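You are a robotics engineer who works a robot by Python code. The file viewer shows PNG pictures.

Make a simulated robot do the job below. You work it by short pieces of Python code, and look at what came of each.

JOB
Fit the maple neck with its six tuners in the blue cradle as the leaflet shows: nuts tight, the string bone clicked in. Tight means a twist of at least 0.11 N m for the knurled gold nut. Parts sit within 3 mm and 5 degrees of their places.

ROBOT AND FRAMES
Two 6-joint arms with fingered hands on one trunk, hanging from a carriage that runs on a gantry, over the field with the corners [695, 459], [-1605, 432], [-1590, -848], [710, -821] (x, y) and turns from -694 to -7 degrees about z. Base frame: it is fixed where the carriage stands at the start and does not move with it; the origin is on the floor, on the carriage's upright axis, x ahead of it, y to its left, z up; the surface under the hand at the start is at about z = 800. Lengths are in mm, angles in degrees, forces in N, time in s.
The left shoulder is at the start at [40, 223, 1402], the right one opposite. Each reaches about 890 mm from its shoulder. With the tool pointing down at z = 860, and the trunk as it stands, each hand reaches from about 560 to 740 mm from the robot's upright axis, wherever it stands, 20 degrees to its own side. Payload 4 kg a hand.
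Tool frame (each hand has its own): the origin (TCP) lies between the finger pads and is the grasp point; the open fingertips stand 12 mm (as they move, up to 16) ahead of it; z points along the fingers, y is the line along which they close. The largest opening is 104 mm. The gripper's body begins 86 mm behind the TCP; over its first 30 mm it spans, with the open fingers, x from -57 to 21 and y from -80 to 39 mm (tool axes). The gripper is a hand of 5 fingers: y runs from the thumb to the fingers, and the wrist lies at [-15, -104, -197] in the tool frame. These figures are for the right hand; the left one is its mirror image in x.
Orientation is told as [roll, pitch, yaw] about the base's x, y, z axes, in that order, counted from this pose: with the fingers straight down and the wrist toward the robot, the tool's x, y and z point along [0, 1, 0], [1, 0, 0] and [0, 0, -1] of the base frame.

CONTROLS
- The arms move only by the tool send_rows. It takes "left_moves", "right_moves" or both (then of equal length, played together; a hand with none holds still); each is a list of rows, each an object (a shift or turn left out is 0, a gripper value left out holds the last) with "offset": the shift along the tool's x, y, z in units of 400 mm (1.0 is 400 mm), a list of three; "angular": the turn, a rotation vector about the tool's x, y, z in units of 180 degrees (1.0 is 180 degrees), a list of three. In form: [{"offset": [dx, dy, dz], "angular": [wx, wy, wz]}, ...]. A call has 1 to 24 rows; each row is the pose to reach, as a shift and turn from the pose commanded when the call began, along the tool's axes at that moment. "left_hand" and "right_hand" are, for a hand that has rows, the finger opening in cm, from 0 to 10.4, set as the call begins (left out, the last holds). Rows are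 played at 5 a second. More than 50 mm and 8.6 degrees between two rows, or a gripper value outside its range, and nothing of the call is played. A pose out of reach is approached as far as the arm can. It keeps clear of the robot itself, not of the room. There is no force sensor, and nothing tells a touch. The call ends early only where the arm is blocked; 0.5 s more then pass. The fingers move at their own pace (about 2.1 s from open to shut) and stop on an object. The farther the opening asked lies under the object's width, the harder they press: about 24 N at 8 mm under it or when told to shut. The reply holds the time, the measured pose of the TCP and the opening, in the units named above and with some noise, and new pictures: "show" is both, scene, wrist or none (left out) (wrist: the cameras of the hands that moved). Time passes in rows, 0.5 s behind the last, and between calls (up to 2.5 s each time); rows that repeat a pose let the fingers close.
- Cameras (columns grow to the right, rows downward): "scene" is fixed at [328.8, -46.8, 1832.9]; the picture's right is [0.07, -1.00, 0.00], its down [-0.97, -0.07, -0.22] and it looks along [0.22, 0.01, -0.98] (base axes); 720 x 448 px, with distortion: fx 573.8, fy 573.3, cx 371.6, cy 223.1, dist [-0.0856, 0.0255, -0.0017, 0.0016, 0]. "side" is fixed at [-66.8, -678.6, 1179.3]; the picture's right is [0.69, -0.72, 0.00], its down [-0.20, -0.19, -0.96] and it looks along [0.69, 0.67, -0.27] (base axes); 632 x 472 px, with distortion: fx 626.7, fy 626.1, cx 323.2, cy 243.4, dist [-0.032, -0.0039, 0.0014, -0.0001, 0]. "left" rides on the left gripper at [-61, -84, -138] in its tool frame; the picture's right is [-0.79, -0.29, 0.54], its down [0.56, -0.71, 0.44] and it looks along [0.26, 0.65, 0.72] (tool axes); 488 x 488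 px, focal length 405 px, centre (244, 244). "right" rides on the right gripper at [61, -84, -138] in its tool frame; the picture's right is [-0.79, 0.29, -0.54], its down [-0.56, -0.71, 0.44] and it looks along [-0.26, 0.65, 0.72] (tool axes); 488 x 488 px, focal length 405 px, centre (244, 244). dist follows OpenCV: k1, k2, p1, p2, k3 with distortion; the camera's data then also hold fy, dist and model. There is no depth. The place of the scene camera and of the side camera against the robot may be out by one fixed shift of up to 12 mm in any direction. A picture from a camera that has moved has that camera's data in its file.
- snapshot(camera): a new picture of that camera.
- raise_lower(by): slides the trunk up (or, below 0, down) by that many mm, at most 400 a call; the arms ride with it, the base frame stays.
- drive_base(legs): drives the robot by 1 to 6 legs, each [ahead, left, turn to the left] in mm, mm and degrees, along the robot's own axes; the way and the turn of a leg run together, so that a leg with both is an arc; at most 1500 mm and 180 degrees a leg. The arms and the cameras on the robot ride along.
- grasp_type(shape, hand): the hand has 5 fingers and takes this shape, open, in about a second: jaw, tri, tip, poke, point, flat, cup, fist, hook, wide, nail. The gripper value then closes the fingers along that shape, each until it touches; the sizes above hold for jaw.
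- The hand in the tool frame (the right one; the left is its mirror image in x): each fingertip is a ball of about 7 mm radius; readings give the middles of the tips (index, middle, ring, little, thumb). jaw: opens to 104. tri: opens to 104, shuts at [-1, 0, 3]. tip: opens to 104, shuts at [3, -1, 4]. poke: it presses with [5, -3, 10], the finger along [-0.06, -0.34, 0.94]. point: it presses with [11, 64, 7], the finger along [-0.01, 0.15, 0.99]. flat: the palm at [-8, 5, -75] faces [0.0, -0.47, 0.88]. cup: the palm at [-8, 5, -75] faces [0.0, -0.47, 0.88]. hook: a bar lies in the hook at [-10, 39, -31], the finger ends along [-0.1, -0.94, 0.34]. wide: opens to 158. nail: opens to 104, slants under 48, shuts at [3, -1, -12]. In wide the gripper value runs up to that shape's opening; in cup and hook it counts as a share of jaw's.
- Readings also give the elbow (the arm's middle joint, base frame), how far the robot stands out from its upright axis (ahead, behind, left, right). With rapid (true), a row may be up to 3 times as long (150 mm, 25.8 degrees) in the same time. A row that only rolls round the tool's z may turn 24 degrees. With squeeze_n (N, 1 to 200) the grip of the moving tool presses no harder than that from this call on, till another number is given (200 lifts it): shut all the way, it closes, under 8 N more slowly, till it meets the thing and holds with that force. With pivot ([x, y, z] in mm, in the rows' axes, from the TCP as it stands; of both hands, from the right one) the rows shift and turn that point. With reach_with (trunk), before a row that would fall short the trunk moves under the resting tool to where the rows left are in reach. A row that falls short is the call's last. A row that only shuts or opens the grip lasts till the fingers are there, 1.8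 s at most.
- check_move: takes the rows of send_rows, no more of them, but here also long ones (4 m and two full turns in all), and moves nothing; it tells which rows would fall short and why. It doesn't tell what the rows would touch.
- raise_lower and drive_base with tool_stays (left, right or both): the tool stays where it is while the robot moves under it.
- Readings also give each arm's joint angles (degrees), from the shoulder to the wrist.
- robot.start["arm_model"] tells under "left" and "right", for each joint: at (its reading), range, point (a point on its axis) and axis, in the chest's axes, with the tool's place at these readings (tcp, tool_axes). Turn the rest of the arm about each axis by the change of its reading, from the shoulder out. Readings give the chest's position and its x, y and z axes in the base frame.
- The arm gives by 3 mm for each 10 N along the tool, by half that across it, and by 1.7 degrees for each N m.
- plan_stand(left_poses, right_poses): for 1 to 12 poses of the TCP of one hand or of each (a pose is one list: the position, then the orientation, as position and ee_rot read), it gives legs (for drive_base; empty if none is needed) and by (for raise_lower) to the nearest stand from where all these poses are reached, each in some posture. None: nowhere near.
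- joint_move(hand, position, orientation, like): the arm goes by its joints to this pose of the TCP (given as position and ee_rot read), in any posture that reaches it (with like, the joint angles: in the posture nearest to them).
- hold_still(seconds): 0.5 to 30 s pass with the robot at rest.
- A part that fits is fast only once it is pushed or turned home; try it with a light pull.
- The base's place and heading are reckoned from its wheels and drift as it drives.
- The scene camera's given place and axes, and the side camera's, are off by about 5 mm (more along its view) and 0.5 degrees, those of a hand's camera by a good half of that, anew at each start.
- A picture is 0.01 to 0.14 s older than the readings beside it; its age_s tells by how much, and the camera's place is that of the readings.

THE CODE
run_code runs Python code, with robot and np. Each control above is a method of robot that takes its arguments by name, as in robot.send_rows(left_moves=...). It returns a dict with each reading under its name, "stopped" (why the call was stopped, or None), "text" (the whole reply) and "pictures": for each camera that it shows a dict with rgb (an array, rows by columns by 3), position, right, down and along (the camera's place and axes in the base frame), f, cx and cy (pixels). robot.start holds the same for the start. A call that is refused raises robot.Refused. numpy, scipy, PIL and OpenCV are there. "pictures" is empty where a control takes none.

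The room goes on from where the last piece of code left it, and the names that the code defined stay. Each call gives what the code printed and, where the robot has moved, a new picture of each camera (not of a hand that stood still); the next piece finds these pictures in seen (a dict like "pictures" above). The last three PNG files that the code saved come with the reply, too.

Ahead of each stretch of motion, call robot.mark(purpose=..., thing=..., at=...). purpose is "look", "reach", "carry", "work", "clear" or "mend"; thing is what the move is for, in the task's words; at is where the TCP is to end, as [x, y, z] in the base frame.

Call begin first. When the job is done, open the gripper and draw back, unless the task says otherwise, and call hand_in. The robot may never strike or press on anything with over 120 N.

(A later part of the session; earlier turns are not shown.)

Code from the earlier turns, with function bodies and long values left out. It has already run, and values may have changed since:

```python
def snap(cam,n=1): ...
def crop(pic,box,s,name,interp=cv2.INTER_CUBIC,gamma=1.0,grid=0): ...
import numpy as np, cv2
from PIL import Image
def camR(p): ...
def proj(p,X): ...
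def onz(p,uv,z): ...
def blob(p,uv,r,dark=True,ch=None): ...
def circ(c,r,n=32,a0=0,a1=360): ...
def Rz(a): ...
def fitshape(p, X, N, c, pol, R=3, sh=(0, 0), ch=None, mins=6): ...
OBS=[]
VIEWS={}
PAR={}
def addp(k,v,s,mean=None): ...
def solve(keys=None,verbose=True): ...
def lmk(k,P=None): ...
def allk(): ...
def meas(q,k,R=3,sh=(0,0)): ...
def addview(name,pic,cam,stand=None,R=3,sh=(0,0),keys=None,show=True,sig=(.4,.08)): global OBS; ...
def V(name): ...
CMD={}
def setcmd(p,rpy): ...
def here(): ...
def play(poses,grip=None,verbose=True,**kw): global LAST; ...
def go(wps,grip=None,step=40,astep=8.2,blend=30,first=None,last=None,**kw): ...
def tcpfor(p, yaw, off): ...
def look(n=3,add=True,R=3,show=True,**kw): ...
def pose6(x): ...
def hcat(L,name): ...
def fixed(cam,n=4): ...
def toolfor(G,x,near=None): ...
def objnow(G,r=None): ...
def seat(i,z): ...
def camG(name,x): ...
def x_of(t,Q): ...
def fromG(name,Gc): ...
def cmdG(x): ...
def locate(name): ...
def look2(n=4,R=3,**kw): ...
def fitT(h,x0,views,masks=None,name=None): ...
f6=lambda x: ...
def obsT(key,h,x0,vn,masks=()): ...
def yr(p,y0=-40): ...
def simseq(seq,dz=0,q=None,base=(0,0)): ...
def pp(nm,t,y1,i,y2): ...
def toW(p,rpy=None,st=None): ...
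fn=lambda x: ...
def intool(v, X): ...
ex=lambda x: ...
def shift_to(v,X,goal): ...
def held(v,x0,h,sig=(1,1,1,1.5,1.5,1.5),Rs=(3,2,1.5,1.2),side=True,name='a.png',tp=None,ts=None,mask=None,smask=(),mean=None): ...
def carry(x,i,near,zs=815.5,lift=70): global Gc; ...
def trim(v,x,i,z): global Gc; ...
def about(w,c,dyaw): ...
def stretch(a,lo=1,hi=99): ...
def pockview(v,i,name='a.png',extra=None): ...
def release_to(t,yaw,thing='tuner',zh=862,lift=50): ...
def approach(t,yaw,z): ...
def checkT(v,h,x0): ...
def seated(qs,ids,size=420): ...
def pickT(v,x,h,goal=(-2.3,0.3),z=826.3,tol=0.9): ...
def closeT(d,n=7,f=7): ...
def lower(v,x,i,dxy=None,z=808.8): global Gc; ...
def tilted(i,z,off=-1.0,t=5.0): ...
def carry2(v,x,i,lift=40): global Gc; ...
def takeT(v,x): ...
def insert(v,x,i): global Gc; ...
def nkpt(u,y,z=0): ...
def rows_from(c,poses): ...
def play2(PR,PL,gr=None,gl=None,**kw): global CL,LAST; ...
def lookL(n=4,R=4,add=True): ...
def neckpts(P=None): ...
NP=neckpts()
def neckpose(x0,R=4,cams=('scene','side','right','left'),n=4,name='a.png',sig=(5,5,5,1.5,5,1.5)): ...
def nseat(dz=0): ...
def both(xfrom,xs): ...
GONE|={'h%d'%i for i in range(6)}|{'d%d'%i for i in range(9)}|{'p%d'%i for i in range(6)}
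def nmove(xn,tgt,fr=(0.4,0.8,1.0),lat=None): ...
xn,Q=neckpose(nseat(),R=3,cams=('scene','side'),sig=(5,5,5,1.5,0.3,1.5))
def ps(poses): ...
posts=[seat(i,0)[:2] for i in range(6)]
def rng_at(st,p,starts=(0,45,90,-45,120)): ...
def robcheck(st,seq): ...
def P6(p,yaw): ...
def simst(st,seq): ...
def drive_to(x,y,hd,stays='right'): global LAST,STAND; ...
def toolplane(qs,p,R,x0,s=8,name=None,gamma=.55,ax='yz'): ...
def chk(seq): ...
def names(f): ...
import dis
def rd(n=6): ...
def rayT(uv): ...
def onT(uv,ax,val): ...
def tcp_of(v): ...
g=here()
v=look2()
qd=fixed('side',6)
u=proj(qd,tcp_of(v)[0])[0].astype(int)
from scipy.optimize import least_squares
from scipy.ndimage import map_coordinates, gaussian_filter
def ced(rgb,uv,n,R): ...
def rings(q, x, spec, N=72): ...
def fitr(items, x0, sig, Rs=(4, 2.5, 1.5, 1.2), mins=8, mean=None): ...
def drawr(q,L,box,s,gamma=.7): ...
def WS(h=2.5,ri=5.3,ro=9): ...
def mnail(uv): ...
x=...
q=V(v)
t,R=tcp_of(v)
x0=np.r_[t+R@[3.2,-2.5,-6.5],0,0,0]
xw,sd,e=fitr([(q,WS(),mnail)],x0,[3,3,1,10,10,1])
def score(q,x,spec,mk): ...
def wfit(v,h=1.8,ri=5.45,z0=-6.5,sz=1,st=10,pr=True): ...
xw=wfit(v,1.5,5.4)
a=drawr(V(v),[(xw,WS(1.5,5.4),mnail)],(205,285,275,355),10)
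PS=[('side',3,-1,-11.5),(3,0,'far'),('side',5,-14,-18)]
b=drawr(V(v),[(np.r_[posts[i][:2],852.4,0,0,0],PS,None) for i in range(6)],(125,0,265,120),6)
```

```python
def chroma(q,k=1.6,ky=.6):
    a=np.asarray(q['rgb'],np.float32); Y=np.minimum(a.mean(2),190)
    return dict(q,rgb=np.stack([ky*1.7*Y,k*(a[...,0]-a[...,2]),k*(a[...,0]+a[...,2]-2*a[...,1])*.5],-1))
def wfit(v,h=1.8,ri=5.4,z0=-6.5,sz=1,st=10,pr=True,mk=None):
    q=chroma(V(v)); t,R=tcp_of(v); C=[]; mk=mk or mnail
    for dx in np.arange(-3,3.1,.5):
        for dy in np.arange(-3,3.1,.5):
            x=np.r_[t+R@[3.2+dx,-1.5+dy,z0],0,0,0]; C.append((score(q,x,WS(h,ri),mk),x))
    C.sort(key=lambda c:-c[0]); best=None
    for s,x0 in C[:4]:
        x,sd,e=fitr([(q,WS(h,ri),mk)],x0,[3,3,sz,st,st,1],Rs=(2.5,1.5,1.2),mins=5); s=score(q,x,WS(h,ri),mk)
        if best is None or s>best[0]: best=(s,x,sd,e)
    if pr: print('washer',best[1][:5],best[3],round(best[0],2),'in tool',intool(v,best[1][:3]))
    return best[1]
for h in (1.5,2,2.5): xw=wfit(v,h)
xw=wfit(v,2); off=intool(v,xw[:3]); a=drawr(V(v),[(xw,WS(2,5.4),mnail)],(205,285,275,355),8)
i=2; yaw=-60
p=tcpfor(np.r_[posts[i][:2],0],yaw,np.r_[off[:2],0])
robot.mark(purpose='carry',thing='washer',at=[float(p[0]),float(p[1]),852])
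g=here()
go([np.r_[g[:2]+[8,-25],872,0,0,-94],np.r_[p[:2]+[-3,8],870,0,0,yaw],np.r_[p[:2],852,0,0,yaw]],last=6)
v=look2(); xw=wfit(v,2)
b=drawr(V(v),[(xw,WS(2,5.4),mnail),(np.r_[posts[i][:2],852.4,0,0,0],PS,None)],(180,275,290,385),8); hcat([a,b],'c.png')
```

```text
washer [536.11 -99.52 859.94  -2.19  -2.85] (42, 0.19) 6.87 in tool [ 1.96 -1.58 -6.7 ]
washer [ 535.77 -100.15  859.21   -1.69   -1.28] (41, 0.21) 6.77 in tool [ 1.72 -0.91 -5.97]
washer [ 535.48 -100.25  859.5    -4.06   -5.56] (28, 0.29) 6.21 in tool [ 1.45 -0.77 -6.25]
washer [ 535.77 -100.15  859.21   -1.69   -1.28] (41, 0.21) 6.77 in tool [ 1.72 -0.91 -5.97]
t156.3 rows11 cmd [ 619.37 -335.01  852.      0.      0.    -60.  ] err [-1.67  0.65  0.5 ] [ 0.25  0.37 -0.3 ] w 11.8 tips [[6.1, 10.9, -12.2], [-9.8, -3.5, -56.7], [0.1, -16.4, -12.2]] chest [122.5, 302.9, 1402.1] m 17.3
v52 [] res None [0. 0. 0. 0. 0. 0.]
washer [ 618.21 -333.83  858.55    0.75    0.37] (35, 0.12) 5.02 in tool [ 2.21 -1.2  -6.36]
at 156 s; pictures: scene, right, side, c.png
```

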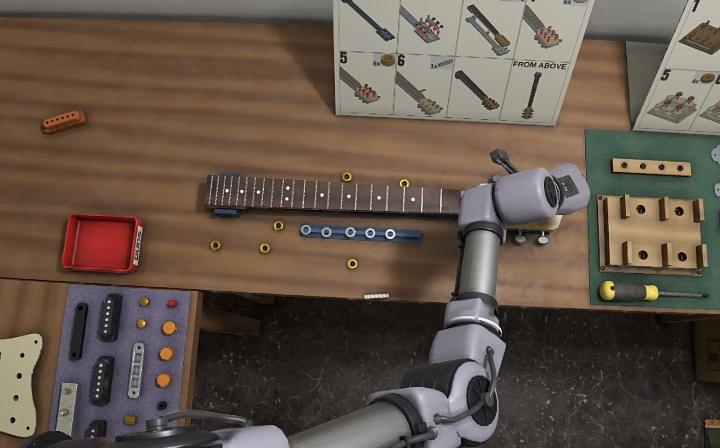

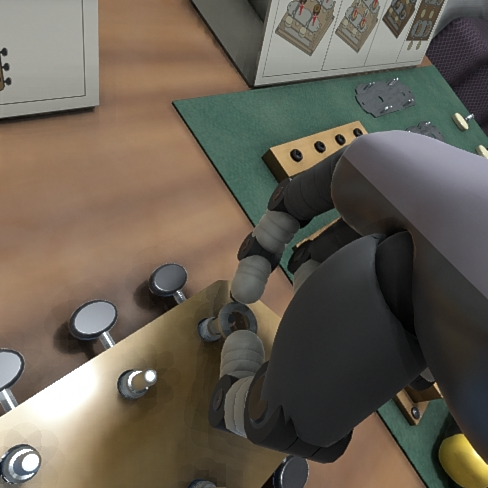

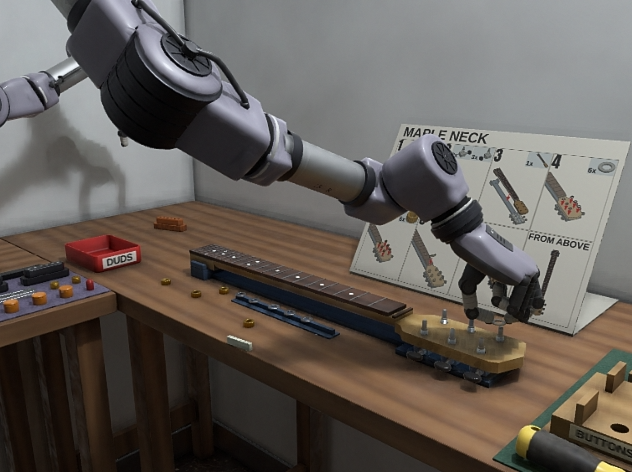

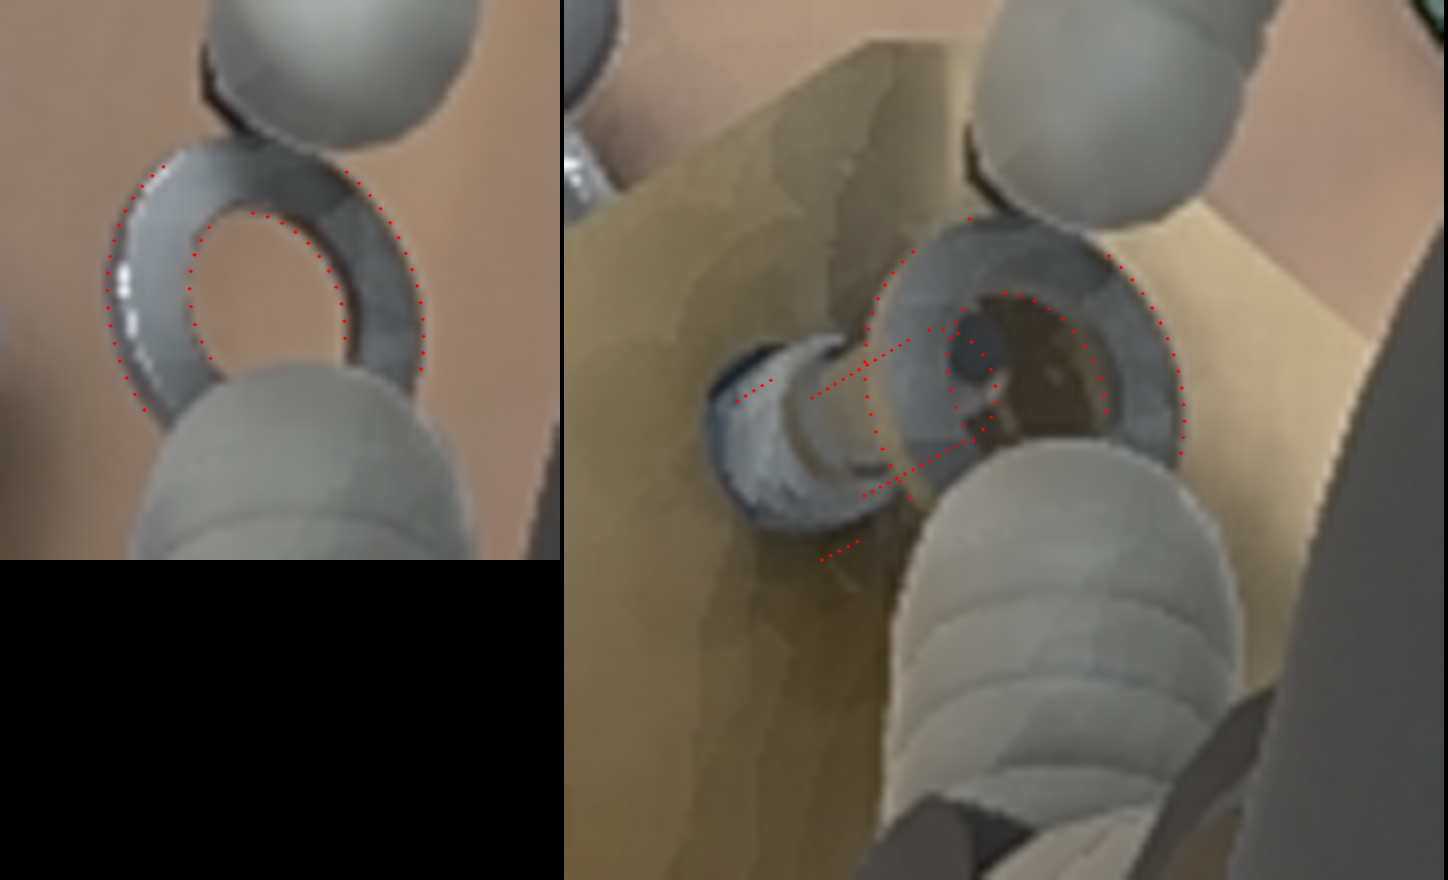

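```python
PS=[('side',3,-1.5,-12),(2.9,-.2,'far',80),('side',5,-14.2,-18)]
def mfing(uv): return mnail(uv)|(np.hypot(*((uv-[238,322])/[21,23]).T)<1)|((uv[:,0]>208)&(uv[:,1]>345)&(uv[:,1]<465))
def mtip(uv): return (np.hypot(*(uv-[246,286]).T)<20)|(np.hypot(*(uv-[242,352]).T)<24.5)|(np.hypot(*((uv-[238,322])/[21,23]).T)<1)|((uv[:,0]>208)&(uv[:,1]>372)&(uv[:,1]<465))|((uv[:,0]>262)&(uv[:,1]>130)&(uv[:,1]<465))|((uv[:,0]>216)&(uv[:,1]>345)&(uv[:,1]<465))
def pfit(q,p0,mk=None,spec=None,r=3,z=852.4,sz=.01,ch=True):
    spec=spec or PS; qq=chroma(q,1.2,.8) if ch else q; C=[]
    for dx in np.arange(-r,r+.1,.5):
        for dy in np.arange(-r,r+.1,.5):
            x=np.r_[p0[0]+dx,p0[1]+dy,z,0,0,0]; C.append((score(qq,x,spec,mk),x))
    C.sort(key=lambda c:-c[0])
    return fitr([(qq,spec,mk)],C[0][1],[3,3,sz,.01,.01,1],Rs=(2,1.5,1.2),mins=6)
q=V(v); L=[]
for k in (0,1,2):
    x,sd,e=pfit(q,posts[k],mtip); print(k,x[:3],sd[:3],e,x[:2]-posts[k][:2]); L.append((x,PS,mtip))
a=drawr(q,L,(0,290,270,488),5)
for nm in ('v48','v49','v51'):
    qq=V(nm)
    for k in range(6):
        u=proj(qq,np.r_[posts[k][:2],850])[0]
        if u[1]>8: x,sd,e=pfit(qq,posts[k],r=4); print(nm,k,x[:2]-posts[k][:2],sd[:2],e)
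Image.fromarray(a).save('a.png')
qd=fixed('side',8); u=proj(qd,np.r_[posts[2][:2],850])[0].astype(int)
b=drawr(qd,[(np.r_[posts[k][:2],852.4,0,0,0],PS,None) for k in range(6)]+[(xw,WS(2,5.4),None)],(u[0]-90,u[1]-25,u[0]+30,u[1]+40),12); Image.fromarray(b).save('b.png')
```

```text
0 [ 621.37 -251.8   852.4 ] [0.04 0.09 0.01] (29, 0.14) [ 1.82 -2.46]
1 [ 620.83 -292.63  852.4 ] [0.05 0.12 0.01] (22, 0.37) [ 0.85 -1.27]
2 [ 621.34 -335.6   852.4 ] [0.11 1.46 0.01] (11, 0.1) [ 0.94 -2.24]
v48 0 [ 0.67 -1.48] [0.07 0.27] (28, 0.18)
v48 3 [ 0.49 -1.61] [0.08 0.4 ] (28, 0.1)
v48 4 [ 0.59 -1.22] [0.09 0.43] (29, 0.1)
v48 5 [ 0.51 -1.34] [0.08 0.43] (33, 0.19)
v49 3 [ 0.36 -0.35] [0.08 0.33] (27, 0.08)
v51 0 [ 2.13 -0.84] [0.06 0.26] (30, 0.13)
v51 1 [ 2.17 -0.46] [0.09 0.89] (28, 0.16)
v51 3 [ 2.04 -0.9 ] [0.1  0.55] (26, 0.17)
v51 4 [ 2.13 -0.35] [0.11 0.6 ] (25, 0.11)
v51 5 [ 2.03 -0.77] [0.1  0.53] (28, 0.19)
at 156 s; pictures: a.png, b.png
```

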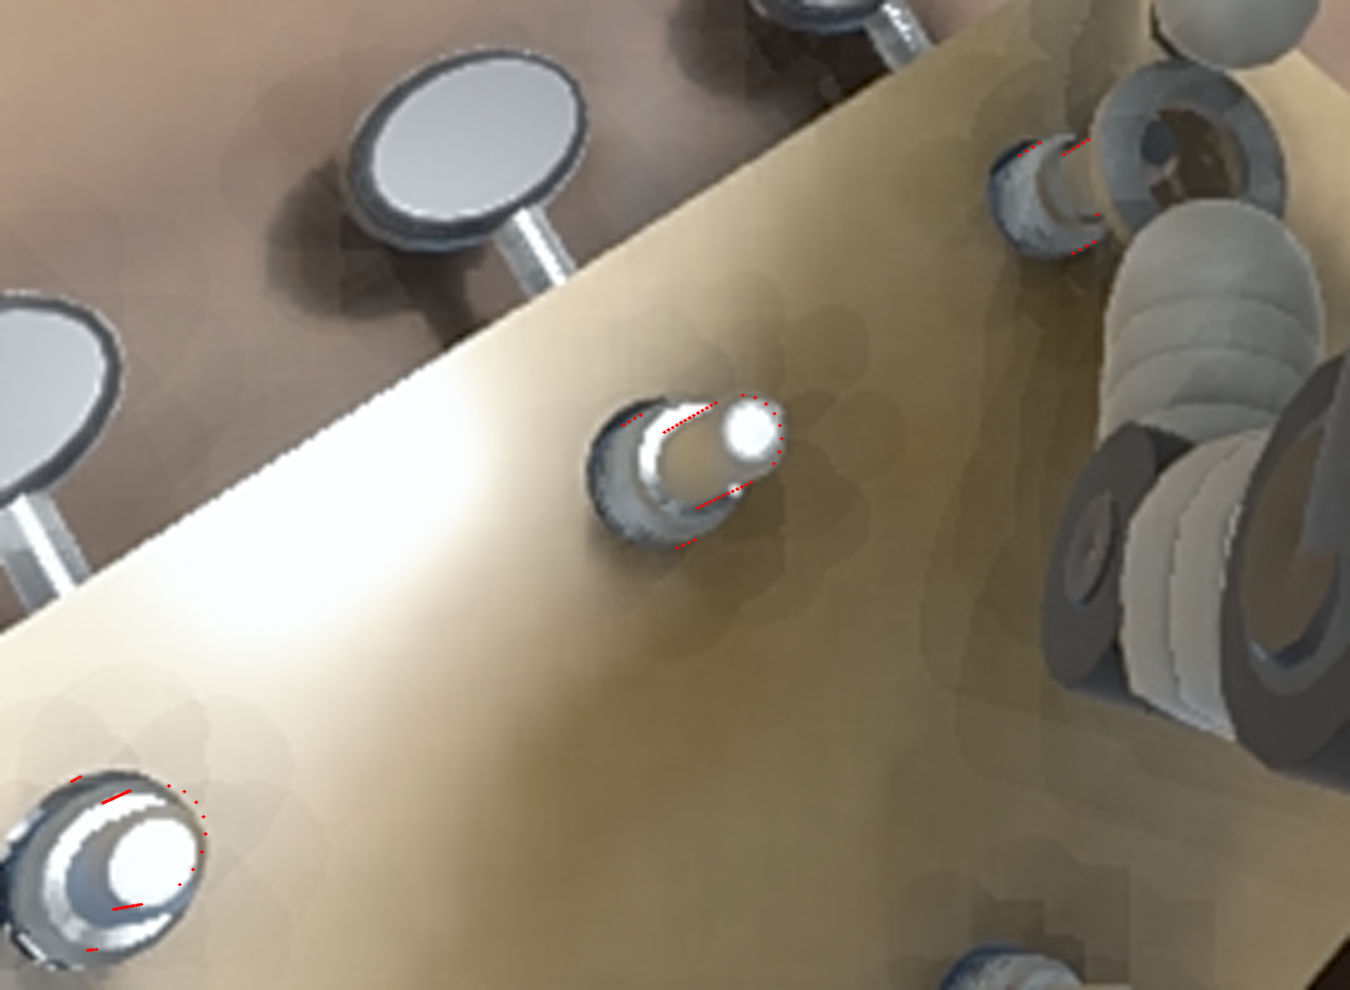

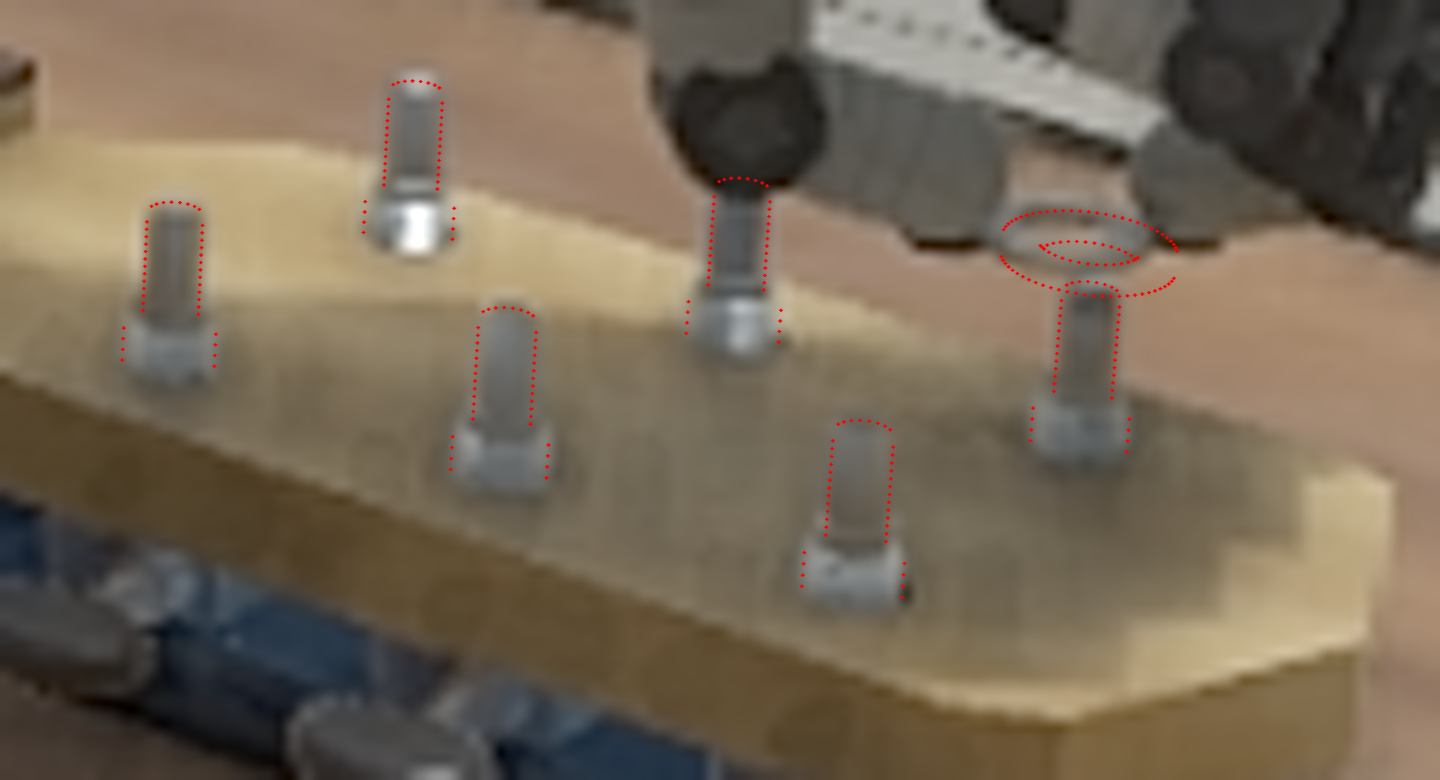

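```python
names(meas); print(OBS[-3:]); print(NP if not isinstance(NP,dict) else {k:np.round(x,2) for k,x in NP.items()}); print(xn)
def flat(f): return ' '.join((i.argrepr or i.opname) for i in dis.get_instructions(f) if not i.opname.startswith(('CALL','PUSH','RESUME','POP_TOP','COPY','MAKE','SET_F','KW')))
print(flat(addview)); print(flat(meas)); 
for c in solve.__code__.co_consts:
    if hasattr(c,'co_code'): print(flat(c))
```

```text
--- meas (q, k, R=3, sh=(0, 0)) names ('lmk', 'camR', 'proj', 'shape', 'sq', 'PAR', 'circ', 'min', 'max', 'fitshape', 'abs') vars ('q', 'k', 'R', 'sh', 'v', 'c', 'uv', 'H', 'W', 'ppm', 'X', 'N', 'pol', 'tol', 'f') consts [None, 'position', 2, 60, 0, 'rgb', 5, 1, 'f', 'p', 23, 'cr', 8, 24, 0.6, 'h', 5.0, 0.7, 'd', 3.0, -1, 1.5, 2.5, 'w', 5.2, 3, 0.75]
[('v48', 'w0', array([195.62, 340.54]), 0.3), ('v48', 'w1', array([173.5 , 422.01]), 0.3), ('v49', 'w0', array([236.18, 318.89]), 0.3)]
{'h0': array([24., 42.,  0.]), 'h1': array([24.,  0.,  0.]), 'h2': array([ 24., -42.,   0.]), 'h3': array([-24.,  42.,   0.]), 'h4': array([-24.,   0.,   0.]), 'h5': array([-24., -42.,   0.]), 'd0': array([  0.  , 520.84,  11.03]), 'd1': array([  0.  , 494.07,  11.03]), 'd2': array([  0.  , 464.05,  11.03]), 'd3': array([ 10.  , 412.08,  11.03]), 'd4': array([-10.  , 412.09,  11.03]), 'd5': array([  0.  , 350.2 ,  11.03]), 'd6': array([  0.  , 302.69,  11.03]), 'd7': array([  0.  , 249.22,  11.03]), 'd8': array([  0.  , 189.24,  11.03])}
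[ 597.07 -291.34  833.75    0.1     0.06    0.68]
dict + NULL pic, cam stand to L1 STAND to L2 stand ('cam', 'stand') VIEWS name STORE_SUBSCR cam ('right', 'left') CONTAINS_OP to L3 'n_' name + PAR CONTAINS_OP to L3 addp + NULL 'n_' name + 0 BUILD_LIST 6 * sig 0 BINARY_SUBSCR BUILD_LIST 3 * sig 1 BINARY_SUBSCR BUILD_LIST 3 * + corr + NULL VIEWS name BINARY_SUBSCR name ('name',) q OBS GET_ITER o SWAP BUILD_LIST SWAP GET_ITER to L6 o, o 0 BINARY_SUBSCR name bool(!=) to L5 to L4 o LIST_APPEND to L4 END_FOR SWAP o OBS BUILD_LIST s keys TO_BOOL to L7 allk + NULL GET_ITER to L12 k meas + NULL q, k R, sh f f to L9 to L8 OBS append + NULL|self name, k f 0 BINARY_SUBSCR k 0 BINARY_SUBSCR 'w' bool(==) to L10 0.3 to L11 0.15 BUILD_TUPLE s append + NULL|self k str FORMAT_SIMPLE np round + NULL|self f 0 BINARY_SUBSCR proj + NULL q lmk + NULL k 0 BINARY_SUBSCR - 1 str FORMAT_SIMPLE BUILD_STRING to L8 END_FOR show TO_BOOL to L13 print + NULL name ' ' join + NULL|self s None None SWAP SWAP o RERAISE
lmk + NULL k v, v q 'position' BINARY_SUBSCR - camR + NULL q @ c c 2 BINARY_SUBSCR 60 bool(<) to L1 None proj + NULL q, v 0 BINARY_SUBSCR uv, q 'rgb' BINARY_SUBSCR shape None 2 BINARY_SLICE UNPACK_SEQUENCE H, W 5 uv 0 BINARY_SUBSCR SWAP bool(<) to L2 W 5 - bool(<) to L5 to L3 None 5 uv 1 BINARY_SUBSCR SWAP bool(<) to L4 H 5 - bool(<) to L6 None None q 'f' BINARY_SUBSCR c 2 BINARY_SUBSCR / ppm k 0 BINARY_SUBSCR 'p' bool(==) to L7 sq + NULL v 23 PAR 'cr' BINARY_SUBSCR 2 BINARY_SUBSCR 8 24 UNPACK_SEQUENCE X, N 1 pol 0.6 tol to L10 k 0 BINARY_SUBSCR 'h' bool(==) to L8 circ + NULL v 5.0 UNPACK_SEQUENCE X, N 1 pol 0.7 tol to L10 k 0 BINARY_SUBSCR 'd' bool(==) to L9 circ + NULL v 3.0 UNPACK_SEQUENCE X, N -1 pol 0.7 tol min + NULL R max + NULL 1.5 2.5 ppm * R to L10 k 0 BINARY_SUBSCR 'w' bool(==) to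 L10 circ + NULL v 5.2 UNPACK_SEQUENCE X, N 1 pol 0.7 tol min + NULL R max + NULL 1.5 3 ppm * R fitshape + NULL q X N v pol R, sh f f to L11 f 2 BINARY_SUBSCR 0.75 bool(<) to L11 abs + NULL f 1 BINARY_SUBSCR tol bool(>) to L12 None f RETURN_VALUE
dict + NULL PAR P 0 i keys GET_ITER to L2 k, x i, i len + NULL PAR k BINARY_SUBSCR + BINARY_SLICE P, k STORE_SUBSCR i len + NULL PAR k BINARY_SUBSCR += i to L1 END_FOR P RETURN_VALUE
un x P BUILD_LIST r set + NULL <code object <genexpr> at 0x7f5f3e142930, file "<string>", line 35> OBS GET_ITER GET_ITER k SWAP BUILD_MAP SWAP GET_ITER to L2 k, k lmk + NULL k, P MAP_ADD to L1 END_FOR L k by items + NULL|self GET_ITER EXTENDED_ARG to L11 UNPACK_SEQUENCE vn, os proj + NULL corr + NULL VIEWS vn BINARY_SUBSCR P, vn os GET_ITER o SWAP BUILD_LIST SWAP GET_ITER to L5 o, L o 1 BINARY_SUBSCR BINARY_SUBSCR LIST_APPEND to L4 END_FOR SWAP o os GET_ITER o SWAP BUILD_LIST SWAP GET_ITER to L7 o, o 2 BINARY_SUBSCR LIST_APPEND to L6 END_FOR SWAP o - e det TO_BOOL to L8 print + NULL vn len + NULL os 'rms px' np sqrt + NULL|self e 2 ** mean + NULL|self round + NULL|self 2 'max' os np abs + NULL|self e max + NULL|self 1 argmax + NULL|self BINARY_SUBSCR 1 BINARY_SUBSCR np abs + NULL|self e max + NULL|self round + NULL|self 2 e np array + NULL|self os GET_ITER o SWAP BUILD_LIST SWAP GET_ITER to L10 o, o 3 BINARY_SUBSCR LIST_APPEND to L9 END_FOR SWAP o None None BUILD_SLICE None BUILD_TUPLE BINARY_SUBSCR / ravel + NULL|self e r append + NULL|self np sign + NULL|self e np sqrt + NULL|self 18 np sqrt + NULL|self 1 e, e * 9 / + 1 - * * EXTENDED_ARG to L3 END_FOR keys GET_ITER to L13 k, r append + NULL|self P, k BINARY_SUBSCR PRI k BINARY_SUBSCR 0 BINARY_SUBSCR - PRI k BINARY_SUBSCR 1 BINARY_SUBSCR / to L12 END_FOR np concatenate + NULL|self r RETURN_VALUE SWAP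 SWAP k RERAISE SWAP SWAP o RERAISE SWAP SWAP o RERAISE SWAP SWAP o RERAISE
at 156 s; pictures: none, as the robot has not moved
```

```python
lmk0=lmk; meas0=meas; allk0=allk
for i in range(6): addp('q%d'%i,posts[i][:2],1.0)
addp('qz',[852.4],1.0); addp('nk2',xn,[1,1,.6,.15,.5,.2])
def lmk(k,P=None):
    P=PAR if P is None else P
    if k[0]=='q': return np.r_[P[k],P['qz']]
    if k[0]=='e': t,Q=pose6(P['nk2']); return t+Q@NP['d'+k[1:]]
    return lmk0(k,P)
def allk(): return allk0()+[k for k in ['q%d'%i for i in range(6)]+['e%d'%i for i in range(9)] if k not in GONE]
def pspec(q,p,barrel=True):
    d=q['position']-p; el=np.degrees(np.arctan2(d[2],np.hypot(*d[:2]))); s=[('side',3,-1.3,-12 if barrel else -8)]
    if q['cam'] in('right','left'): s+=[(2.25,0,'all')]+([(3,-.75,'far',70)] if el>50 else [])
    else: s+=[(2.25,0,'far')]
    if barrel and el<65: s+=[('side',5,-14.2,-18)]
    return s
HM=mtip
def meas(q,k,R=3,sh=(0,0)):
    if k[0] not in 'qe': return meas0(q,k,R,sh)
    X=lmk(k); c=(X-q['position'])@camR(q)
    if c[2]<60: return None
    uv=proj(q,X)[0]; H,Wd=q['rgb'].shape[:2]; hand=q['cam']=='right'
    if not(8<uv[0]<Wd-8 and 8<uv[1]<H-8) or (hand and HM(uv[None])[0]): return None
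    if k[0]=='e':
        Xc,N=circ(X,3.0); f=fitshape(q,Xc,N,X,-1,min(R+1,max(1.5,2.5*q['f']/c[2])),sh)
        return None if (f is None or f[2]<.75 or abs(f[1])>.7) else f
    if q['cam']=='scene': return None
    sp=pspec(q,X,k not in DRESSED); x,sd,e=pfit(q,X,HM if hand else None,sp,r=(2.5 if R>2 else 1) if hand else 1,z=X[2],ch=hand)
    if e[0]<14 or e[1]>.35: return None
    return proj(q,x[:3])[0],0,1
DRESSED=set()
addview('s52',snap('side',8),'side',stand=0,keys=['q0','q2','q3','q4','q5']+['e%d'%i for i in range(9)]+['w%d'%i for i in range(1,6)])
addview('t52',snap('scene',8),'scene',stand=0,keys=['e%d'%i for i in range(9)]+['w%d'%i for i in range(1,6)])
for nm in ('v48','v49','v50','v51','v52'):
    ks=allk()+(['w0'] if nm in('v48','v49') else [])
    addview(nm,VIEWS[nm],'right',stand=5,R=4,keys=ks)
keepO=list(OBS); vs=['s52','t52','v48','v49','v50','v51','v52']
OBS[:]=[o for o in keepO if o[0] in vs]
solve(['stand5','nk2','qz']+['q%d'%i for i in range(6)]+['n_'+n for n in vs[2:]]); OBS[:]=keepO
print([PAR['n_'+n] for n in vs[2:]])
```

```text
s52 q0[0.1 1. ] q2[-0.   0.4] q3[0.1 0.2] q4[ 0.4 -0.6] q5[-0.1  0.8] e4[-0.2  0.1] w3[0.2 0.1]
t52 e0[ 0.1 -0.1] e1[0.1 0.1] e2[0.1 0. ] e3[ 0. -0.] e4[-0.1 -0.1] e5[-0.  -0.1] e6[-0.1 -0. ] e7[ 0.1 -0.1] e8[0.1 0. ] w1[-0.   0.1] w2[-0.  0.] w3[0. 0.] w4[ 0. -0.] w5[0.2 0.1]
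v48 w1[0.  0.1] q0[-0.1 -2.4] q3[ 0.2 -2.3] q4[ 0.1 -2.2] q5[-0.2 -1.5] e8[-0.  -1.4] w0[-0.1 -0.2]
v49 q3[-0.4 -0.9] e7[ 0.1 -1.4] e8[ 0.2 -0.7] w0[-0.1 -0.1]
v50 q3[-2.2 -4.7] e8[-3.  -5.4]
v51 q0[-2.7 -3.5] q3[-2.  -3.3] q4[-2.1 -2.9] q5[-2.  -2.5] e7[-5.5 -1.8] e8[-3.6 -2.5]
v52 q0[ 6.5 -8.2]
s52 7 rms px 0.39 max q0 0.84
t52 14 rms px 0.07 max e7 0.17
v48 7 rms px 0.13 max w0 0.36
v49 4 rms px 0.17 max w0 0.46
v50 2 rms px 0.03 max q3 0.05
v51 6 rms px 0.06 max q0 0.1
v52 1 rms px 0.02 max q0 0.03
stand5 [-0.99 -0.14 -0.1 ] +- [0.27 0.24 0.05]
nk2 [ 596.68 -291.43  833.97    0.06   -0.03    0.62] +- [0.18 0.07 0.3  0.06 0.48 0.03]
qz [852.31] +- [0.11]
q0 [ 619.49 -249.91] +- [0.15 0.16]
q1 [ 619.98 -291.35] +- [1. 1.]
q2 [ 619.59 -333.8 ] +- [0.45 0.27]
q3 [ 571.53 -250.53] +- [0.15 0.15]
q4 [ 572.  -292.3] +- [0.19 0.17]
q5 [ 572.35 -333.79] +- [0.22 0.2 ]
[array([ 0.12, -0.51, -1.15, -0.  ,  0.  , -0.02]), array([-0.17,  0.15,  0.32, -0.01, -0.02,  0.02]), array([-0.18,  0.09, -0.37,  0.07, -0.  , -0.08]), array([-0.41, -0.69, -0.55,  0.03,  0.01, -0.01]), array([ 0.63,  0.95, -0.16,  0.06, -0.04,  0.  ])]
at 156 s; pictures: none, as the robot has not moved
```

```python
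q=V('v52')
def povl(q,k): X=lmk('q%d'%k); return (np.r_[X,0,0,0],pspec(q,X)+[(5.35,833.75-X[2],'near')],None)
A=[]
for k in (0,1,2):
    u=proj(q,lmk('q%d'%k)-[0,0,9])[0].astype(int); x0=max(0,u[0]-32); y0=min(u[1]-30,428)
    A.append(drawr(q,[povl(q,k)],(x0,y0,x0+64,y0+60),8,gamma=.9))
hcat(A,'a.png')
for k in (0,1):
    X=lmk('q%d'%k); sp=pspec(q,X); print(pfit(q,X,HM,sp,r=2.5,z=X[2]), blob(q,proj(q,X)[0],10,dark=False),proj(q,X))
```

```text
(array([ 619.49, -249.9 ,  852.31,   -0.  ,   -0.  ,    0.  ]), array([0.03, 0.05, 0.01, 0.01, 0.01, 1.  ]), (37, 0.24)) [ 30.04 462.03] [[ 29.99 462.02]]
(array([ 619.78, -291.57,  852.31,    0.  ,    0.  ,    0.  ]), array([0.05, 0.11, 0.01, 0.01, 0.01, 1.  ]), (28, 0.28)) [149.64 375.45] [[148.92 376.18]]
at 156 s; pictures: a.png
```

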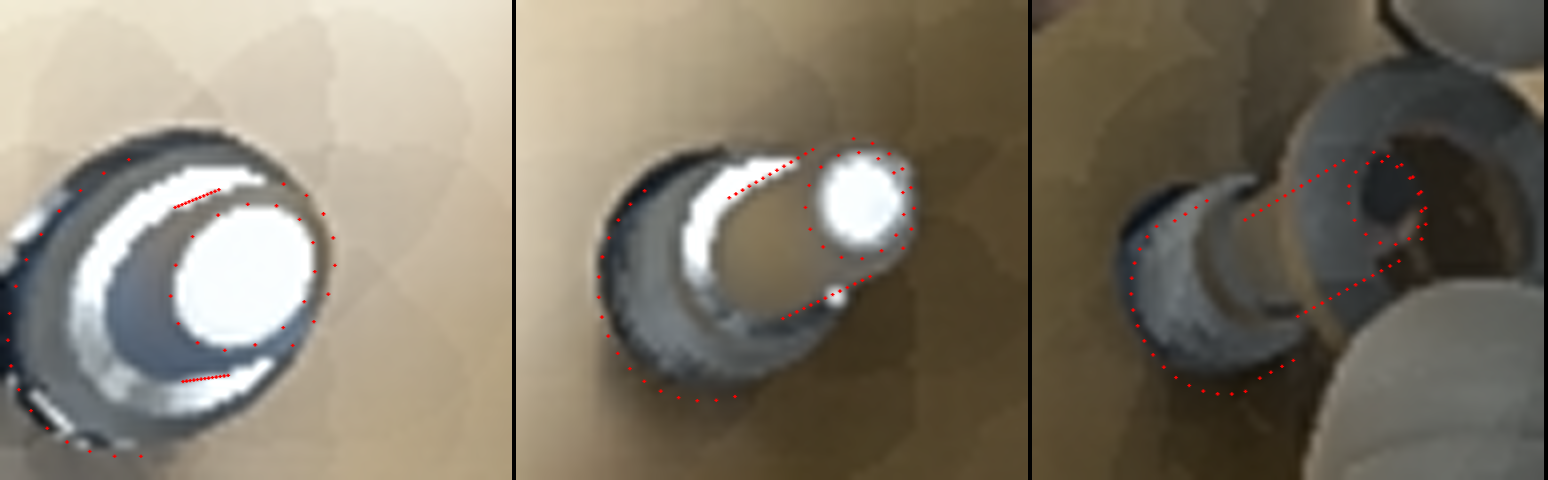

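```python
def pspec(q,p,barrel=True):
    d=q['position']-p; el=np.degrees(np.arctan2(d[2],np.hypot(*d[:2]))); s=[('side',3,-1.3,-12 if barrel else -8)]
    if q['cam'] in('right','left'): s+=[(2.0,0,'all'),((3,-.8,'far',70) if el>50 else (2.7,-.3,'far',70))]
    else: s+=[(2.5,-.15,'far')]
    if barrel and el<65: s+=[('side',5,-14.2,-18)]
    return s
OBS.append(('v52','q1',np.array([149.64,375.45]),.2))
PAR['q2'][:]=[620.15,-333.8]; PAR['q1'][:]=[619.8,-291.8]
locate('v52'); q=V('v52')
x2,sd,e=pfit(q,lmk('q2'),mtip,pspec(q,lmk('q2')),r=1,z=852.3); print(x2[:2],sd[:2],e)
xw=wfit('v52',2)
qd=V('s52'); WSs=[(9,0,'far',60),(9,-2,'near',60),(5.4,0,'near',70),(5.4,-2,'far',60)]
xj,sd,e=fitr([(chroma(q),WS(2,5.4),mnail),(qd,WSs,None)],xw,[3,3,1.5,5,5,1],Rs=(2,1.5,1.2),mins=5); print(xj,sd,e,intool('v52',xj[:3]))
u=proj(qd,xj[:3])[0].astype(int)
a=drawr(qd,[(xj,WSs,None),povl(qd,2)],(u[0]-20,u[1]-15,u[0]+20,u[1]+25),18); b=crop(qd,(u[0]-20,u[1]-15,u[0]+20,u[1]+25),18,None,gamma=.7); hcat([a,stretch(b)],'a.png')
```

```text
[ 620.17 -334.06] [0.11 1.44] (13, 0.1)
washer [ 617.05 -332.07  858.66    0.78    0.22] (36, 0.13) 5.02 in tool [ 2.29 -1.32 -6.53]
[ 617.03 -331.48  859.46    1.17    0.92   -0.  ] [0.07 0.1  0.11 0.64 0.95 1.  ] (83, 0.23) [ 2.57 -1.85 -7.33]
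at 156 s; pictures: a.png
```

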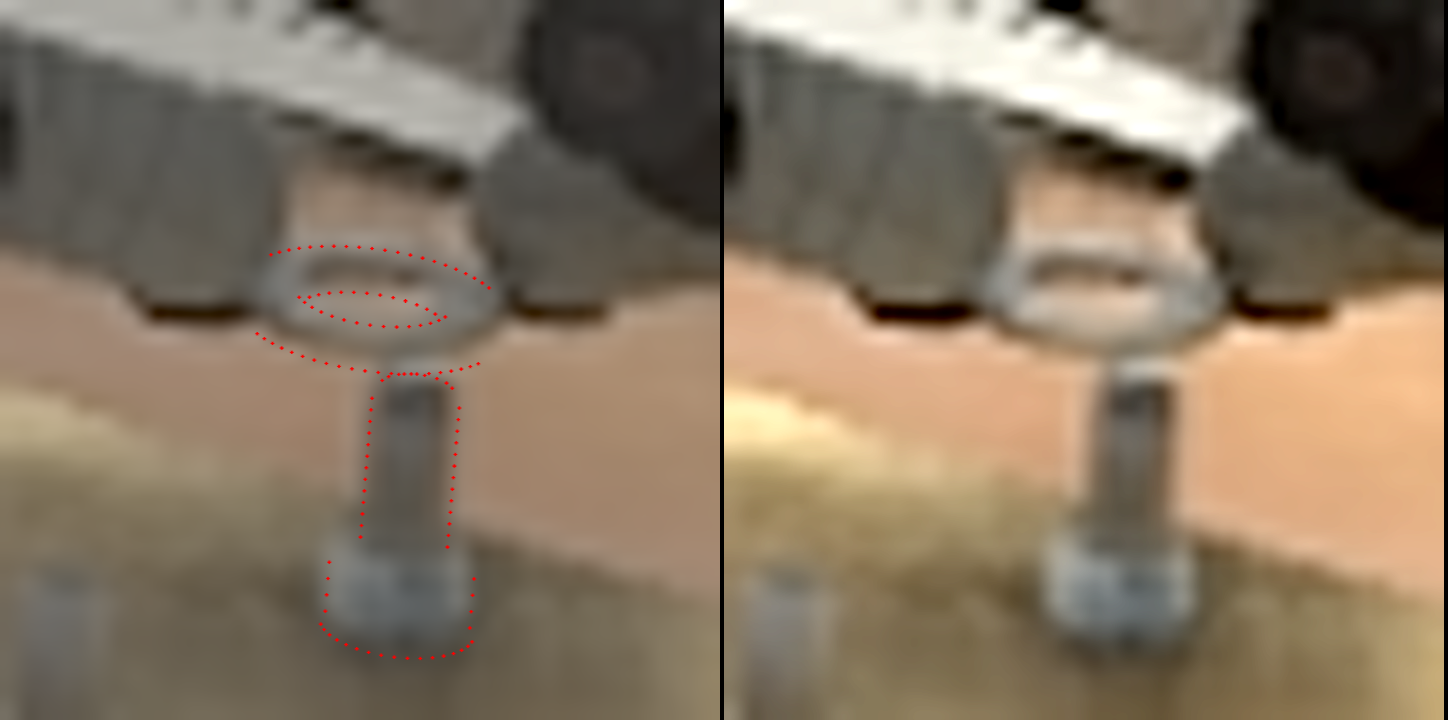

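```python
def fromW(p,e):
    o=np.array([550,-200,0.]); return Rz(-e[2])@(np.array(p,float)-o-[e[0],e[1],0])+o
eold=np.array([0.56,-0.72,-0.03]); pb=fromW(CMD['p'],eold); setcmd(toW(pb),CMD['rpy']+[0,0,PAR['stand5'][2]-eold[2]])
print('tcp-cmd',tcp_of('v52')[0]-CMD['p'])
g=here(); g[:2]+=[3.0,-1.8]
robot.mark(purpose='carry',thing='washer',at=[float(g[0]),float(g[1]),836])
play([np.r_[g[:2],z,g[3:]] for z in (851,847,842,838,836)])
def wlook(i,box=(185,275,285,375)):
    global v,qd,xw
    v=look(4,R=4,show=False,sig=(.6,.1)); locate(v); addview(v,VIEWS[v],'right',R=2,show=False); locate(v); q=V(v)
    os=[o for o in OBS if o[0]==v]; print(v,[o[1] for o in os],'res',np.round(np.abs(proj(q,[lmk(o[1]) for o in os])-[o[2] for o in os]).max(),2) if os else None,PAR['n_'+v],'tcp-cmd',tcp_of(v)[0]-CMD['p'])
    xw=wfit(v,2,z0=-7.3,sz=.4,st=5); X=lmk('q%d'%i); print('post-washer',X-xw[:3])
    qd=fixed('side',8); u=proj(qd,X-[0,0,10])[0].astype(int); bx=(u[0]-22,u[1]-20,u[0]+22,u[1]+20)
    a=drawr(q,[(xw,WS(2,5.4),mnail),(np.r_[X,0,0,0],[('side',3,-1.3,-12),(2,0,'all')],None)],box,7); b=stretch(crop(qd,bx,17,None,gamma=.7)); hcat([a,b],'a.png')
wlook(2)
```

```text
tcp-cmd [-1.98  0.2   0.12]
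t157.8 rows5 cmd [ 620.66 -336.31  836.      0.      0.    -60.07] err [-1.49 -0.45  0.8 ] [ 0.16  0.32 -0.23] w 11.8 tips [[6.1, 10.9, -12.2], [-9.8, -3.5, -56.7], [0.1, -16.4, -12.2]] chest [122.5, 302.8, 1402.1] m 53.4
v53 ['q0', 'q1'] res 4.52 [-1.8  -0.98 -1.49  0.04  0.1   0.64] tcp-cmd [-4.15 -2.02 -1.25]
washer [ 617.88 -335.65  842.03   -1.7    -1.35] (31, 0.17) 3.84 in tool [ 2.51 -1.67 -7.28]
post-washer [ 2.27  1.85 10.28]
at 158 s; pictures: scene, right, side, a.png
```

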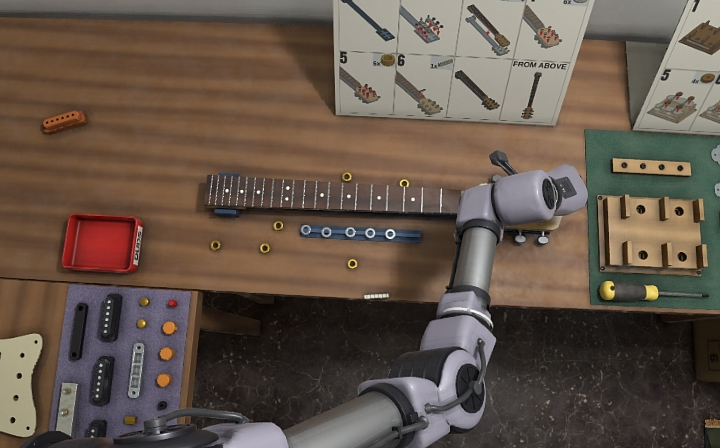

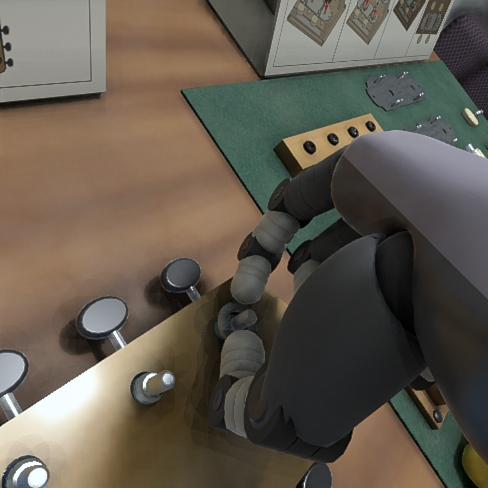

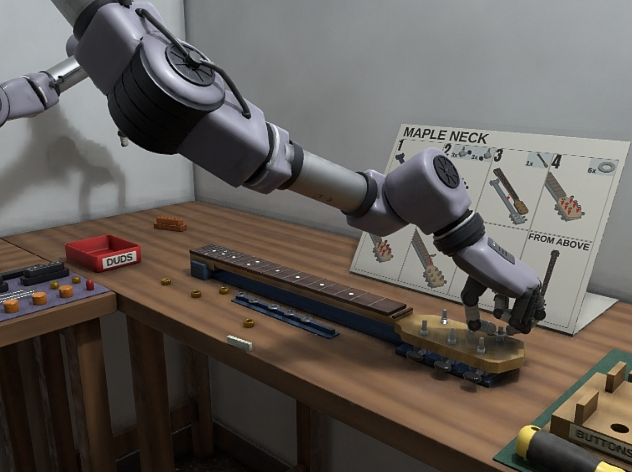

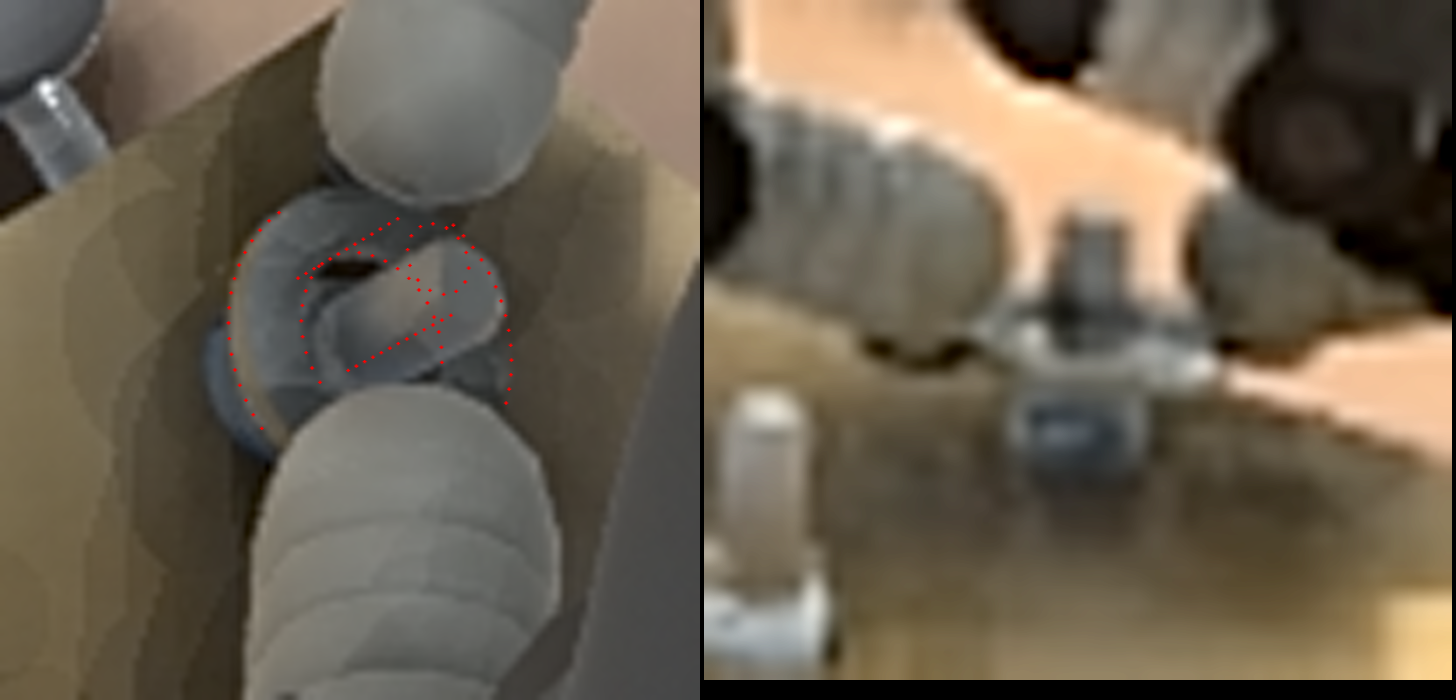

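```python
meas1=meas
def disc(q,X,R=10):
    # bright flat top of a post: template search, then centroid
    g=np.asarray(q['rgb'],np.float32)[...,2]; u0=proj(q,X)[0]; best=(-1e9,None)
    ri=proj(q,np.vstack([circ(X,r,12)[0] for r in (.6,1.3)]))-u0; ro=proj(q,circ(X,2.6,16)[0])-u0
    for dx in np.arange(-R,R+.1,.5):
        for dy in np.arange(-R,R+.1,.5):
            u=u0+[dx,dy]; a=map_coordinates(g,(ri+u)[:,::-1].T,order=1,mode='nearest'); b=map_coordinates(g,(ro+u)[:,::-1].T,order=1,mode='nearest')
            s=np.percentile(a,15)-np.percentile(b,75)
            if s>best[0]: best=(s,u)
    s,u=best
    if s<22: return None
    P=onz(q,u,X[2]).ravel(); x,sd,e=fitr([(dict(q,rgb=np.dstack([g,g,g])),[(2.0,0,'all')],None)],np.r_[P,0,0,0],[1,1,.01,.01,.01,1],Rs=(1.5,1.2),mins=10)
    return (proj(q,x[:3])[0],s,1) if e[0]>=10 else None
def meas(q,k,R=3,sh=(0,0)):
    if k[0]=='q' and q['cam']=='right':
        X=lmk(k); c=(X-q['position'])@camR(q)
        if c[2]<60: return None
        uv=proj(q,X)[0]
        if not(8<uv[0]<480 and 8<uv[1]<480) or HM(uv[None])[0]: return None
        if c[2]<215: return disc(q,X,10 if R>2 else 3)
    return meas1(q,k,R,sh)
def reloc(v):
    PAR['n_'+v][:]=0; addview(v,VIEWS[v],'right',R=4,show=False); locate(v); addview(v,VIEWS[v],'right',R=2,show=False); locate(v); q=V(v)
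    os=[o for o in OBS if o[0]==v]; print(v,[o[1] for o in os],'res',np.round(np.abs(proj(q,[lmk(o[1]) for o in os])-[o[2] for o in os]).max(),2) if os else None,PAR['n_'+v],'tcp-cmd',tcp_of(v)[0]-VIEWS[v]['cmd'][:3])
reloc('v53'); q=V('v53'); xw=wfit('v53',2,z0=-7.3,sz=.4,st=5); X=lmk('q2'); print(X-xw[:3], onz(q,(252.4,315.7),X[2])-xw[:3])
u=proj(qd,X-[0,0,10])[0].astype(int); bx=(u[0]-22,u[1]-20,u[0]+22,u[1]+20)
hcat([drawr(q,[(xw,WS(2,5.4),mnail),(np.r_[X,0,0,0],[('side',3,-1.3,-12),(2,0,'all'),(5,-12.7,'near')],None)],(200,285,280,360),9),drawr(qd,[(xw,WSs,None),povl(qd,2)],bx,17)],'a.png')
```

```text
v53 [] res None [ 1.22  0.58 -0.18  0.04 -0.07  0.01] tcp-cmd [-1.83 -0.36  0.04]
washer [ 620.22 -334.03  843.31   -1.56   -1.26] (30, 0.17) 3.85 in tool [ 2.51 -1.64 -7.27]
[-0.07  0.23  9.  ] [[-0.34 -0.27  9.  ]]
at 158 s; pictures: a.png
```

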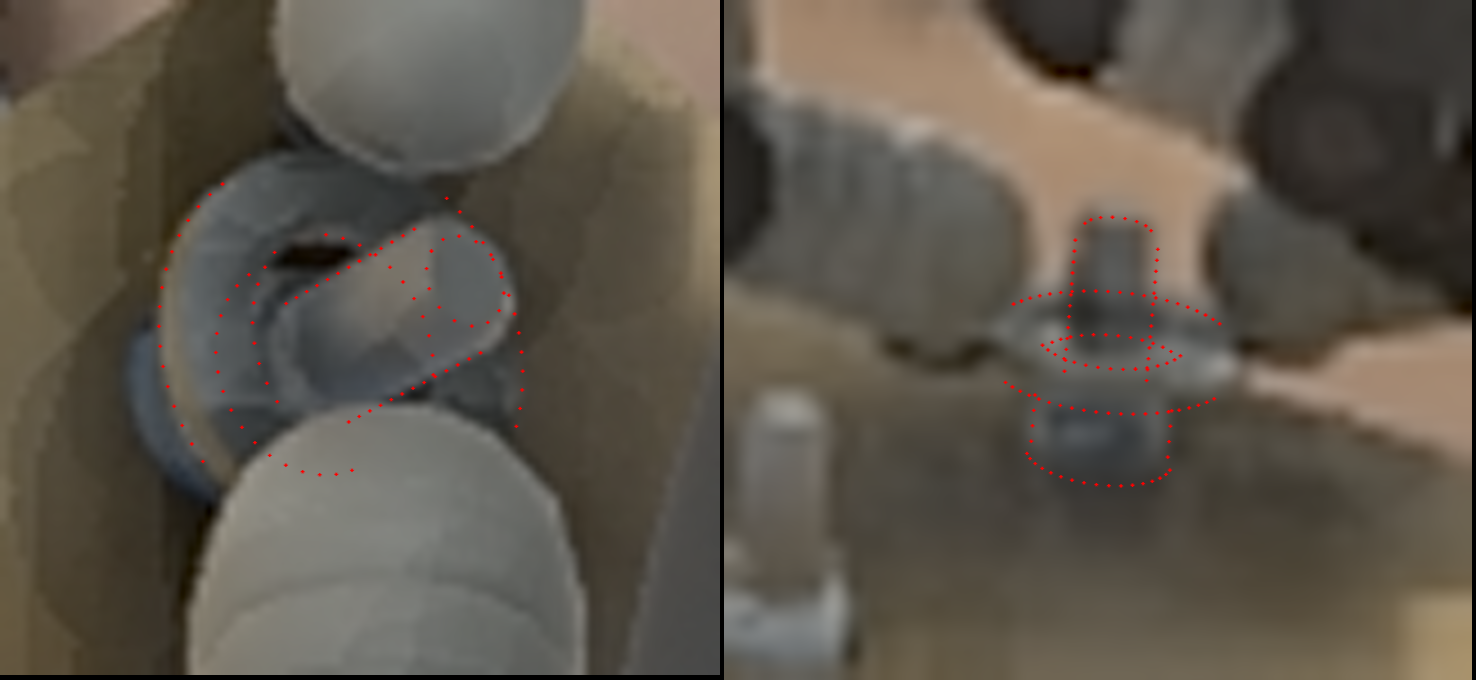

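```python
g=here(); g[0]-=.15
robot.mark(purpose='carry',thing='washer',at=[float(g[0]),float(g[1]),829])
play([np.r_[g[:2],z,g[3:]] for z in (833.5,831,829)])
def wlook(i,box=(195,280,285,365),fit=True):
    global v,qd,xw
    v=look(4,R=4,show=False,sig=(.7,.1)); locate(v); q=V(v)
    os=[o for o in OBS if o[0]==v]; print(v,[o[1] for o in os],'res',np.round(np.abs(proj(q,[lmk(o[1]) for o in os])-[o[2] for o in os]).max(),2) if os else None,PAR['n_'+v],'tcp-cmd',tcp_of(v)[0]-CMD['p'])
    X=lmk('q%d'%i); L=[(np.r_[X,0,0,0],[('side',3,-1.3,-12),(2,0,'all')],None)]
    if fit: xw=wfit(v,2,z0=-7.3,sz=.4,st=5); print('post-washer',X-xw[:3]); L.append((xw,WS(2,5.4),mnail))
    qd=fixed('side',8); u=proj(qd,X-[0,0,10])[0].astype(int); bx=(u[0]-22,u[1]-20,u[0]+22,u[1]+20)
    a=drawr(q,L,box,8); b=stretch(crop(qd,bx,17,None,gamma=.7)); hcat([a,b],'a.png')
wlook(2)
```

```text
t158.7 rows3 cmd [ 620.51 -336.31  829.      0.      0.    -60.07] err [-2.54 -0.95  0.2 ] [ 0.16  0.32 -0.23] w 12.5 tips [[6.1, 10.9, -12.2], [-9.8, -3.5, -56.7], [1.1, -15.3, -12.9]] chest [122.4, 302.8, 1402.1] m 51.2
v54 [] res None [0. 0. 0. 0. 0. 0.] tcp-cmd [-3.23  0.9   0.56]
washer [ 619.33 -333.29  836.79   -0.11   -4.31] (22, 0.3) 3.31 in tool [ 2.81 -0.86 -7.24]
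post-washer [ 0.82 -0.51 15.51]
at 159 s; pictures: scene, right, side, a.png
```

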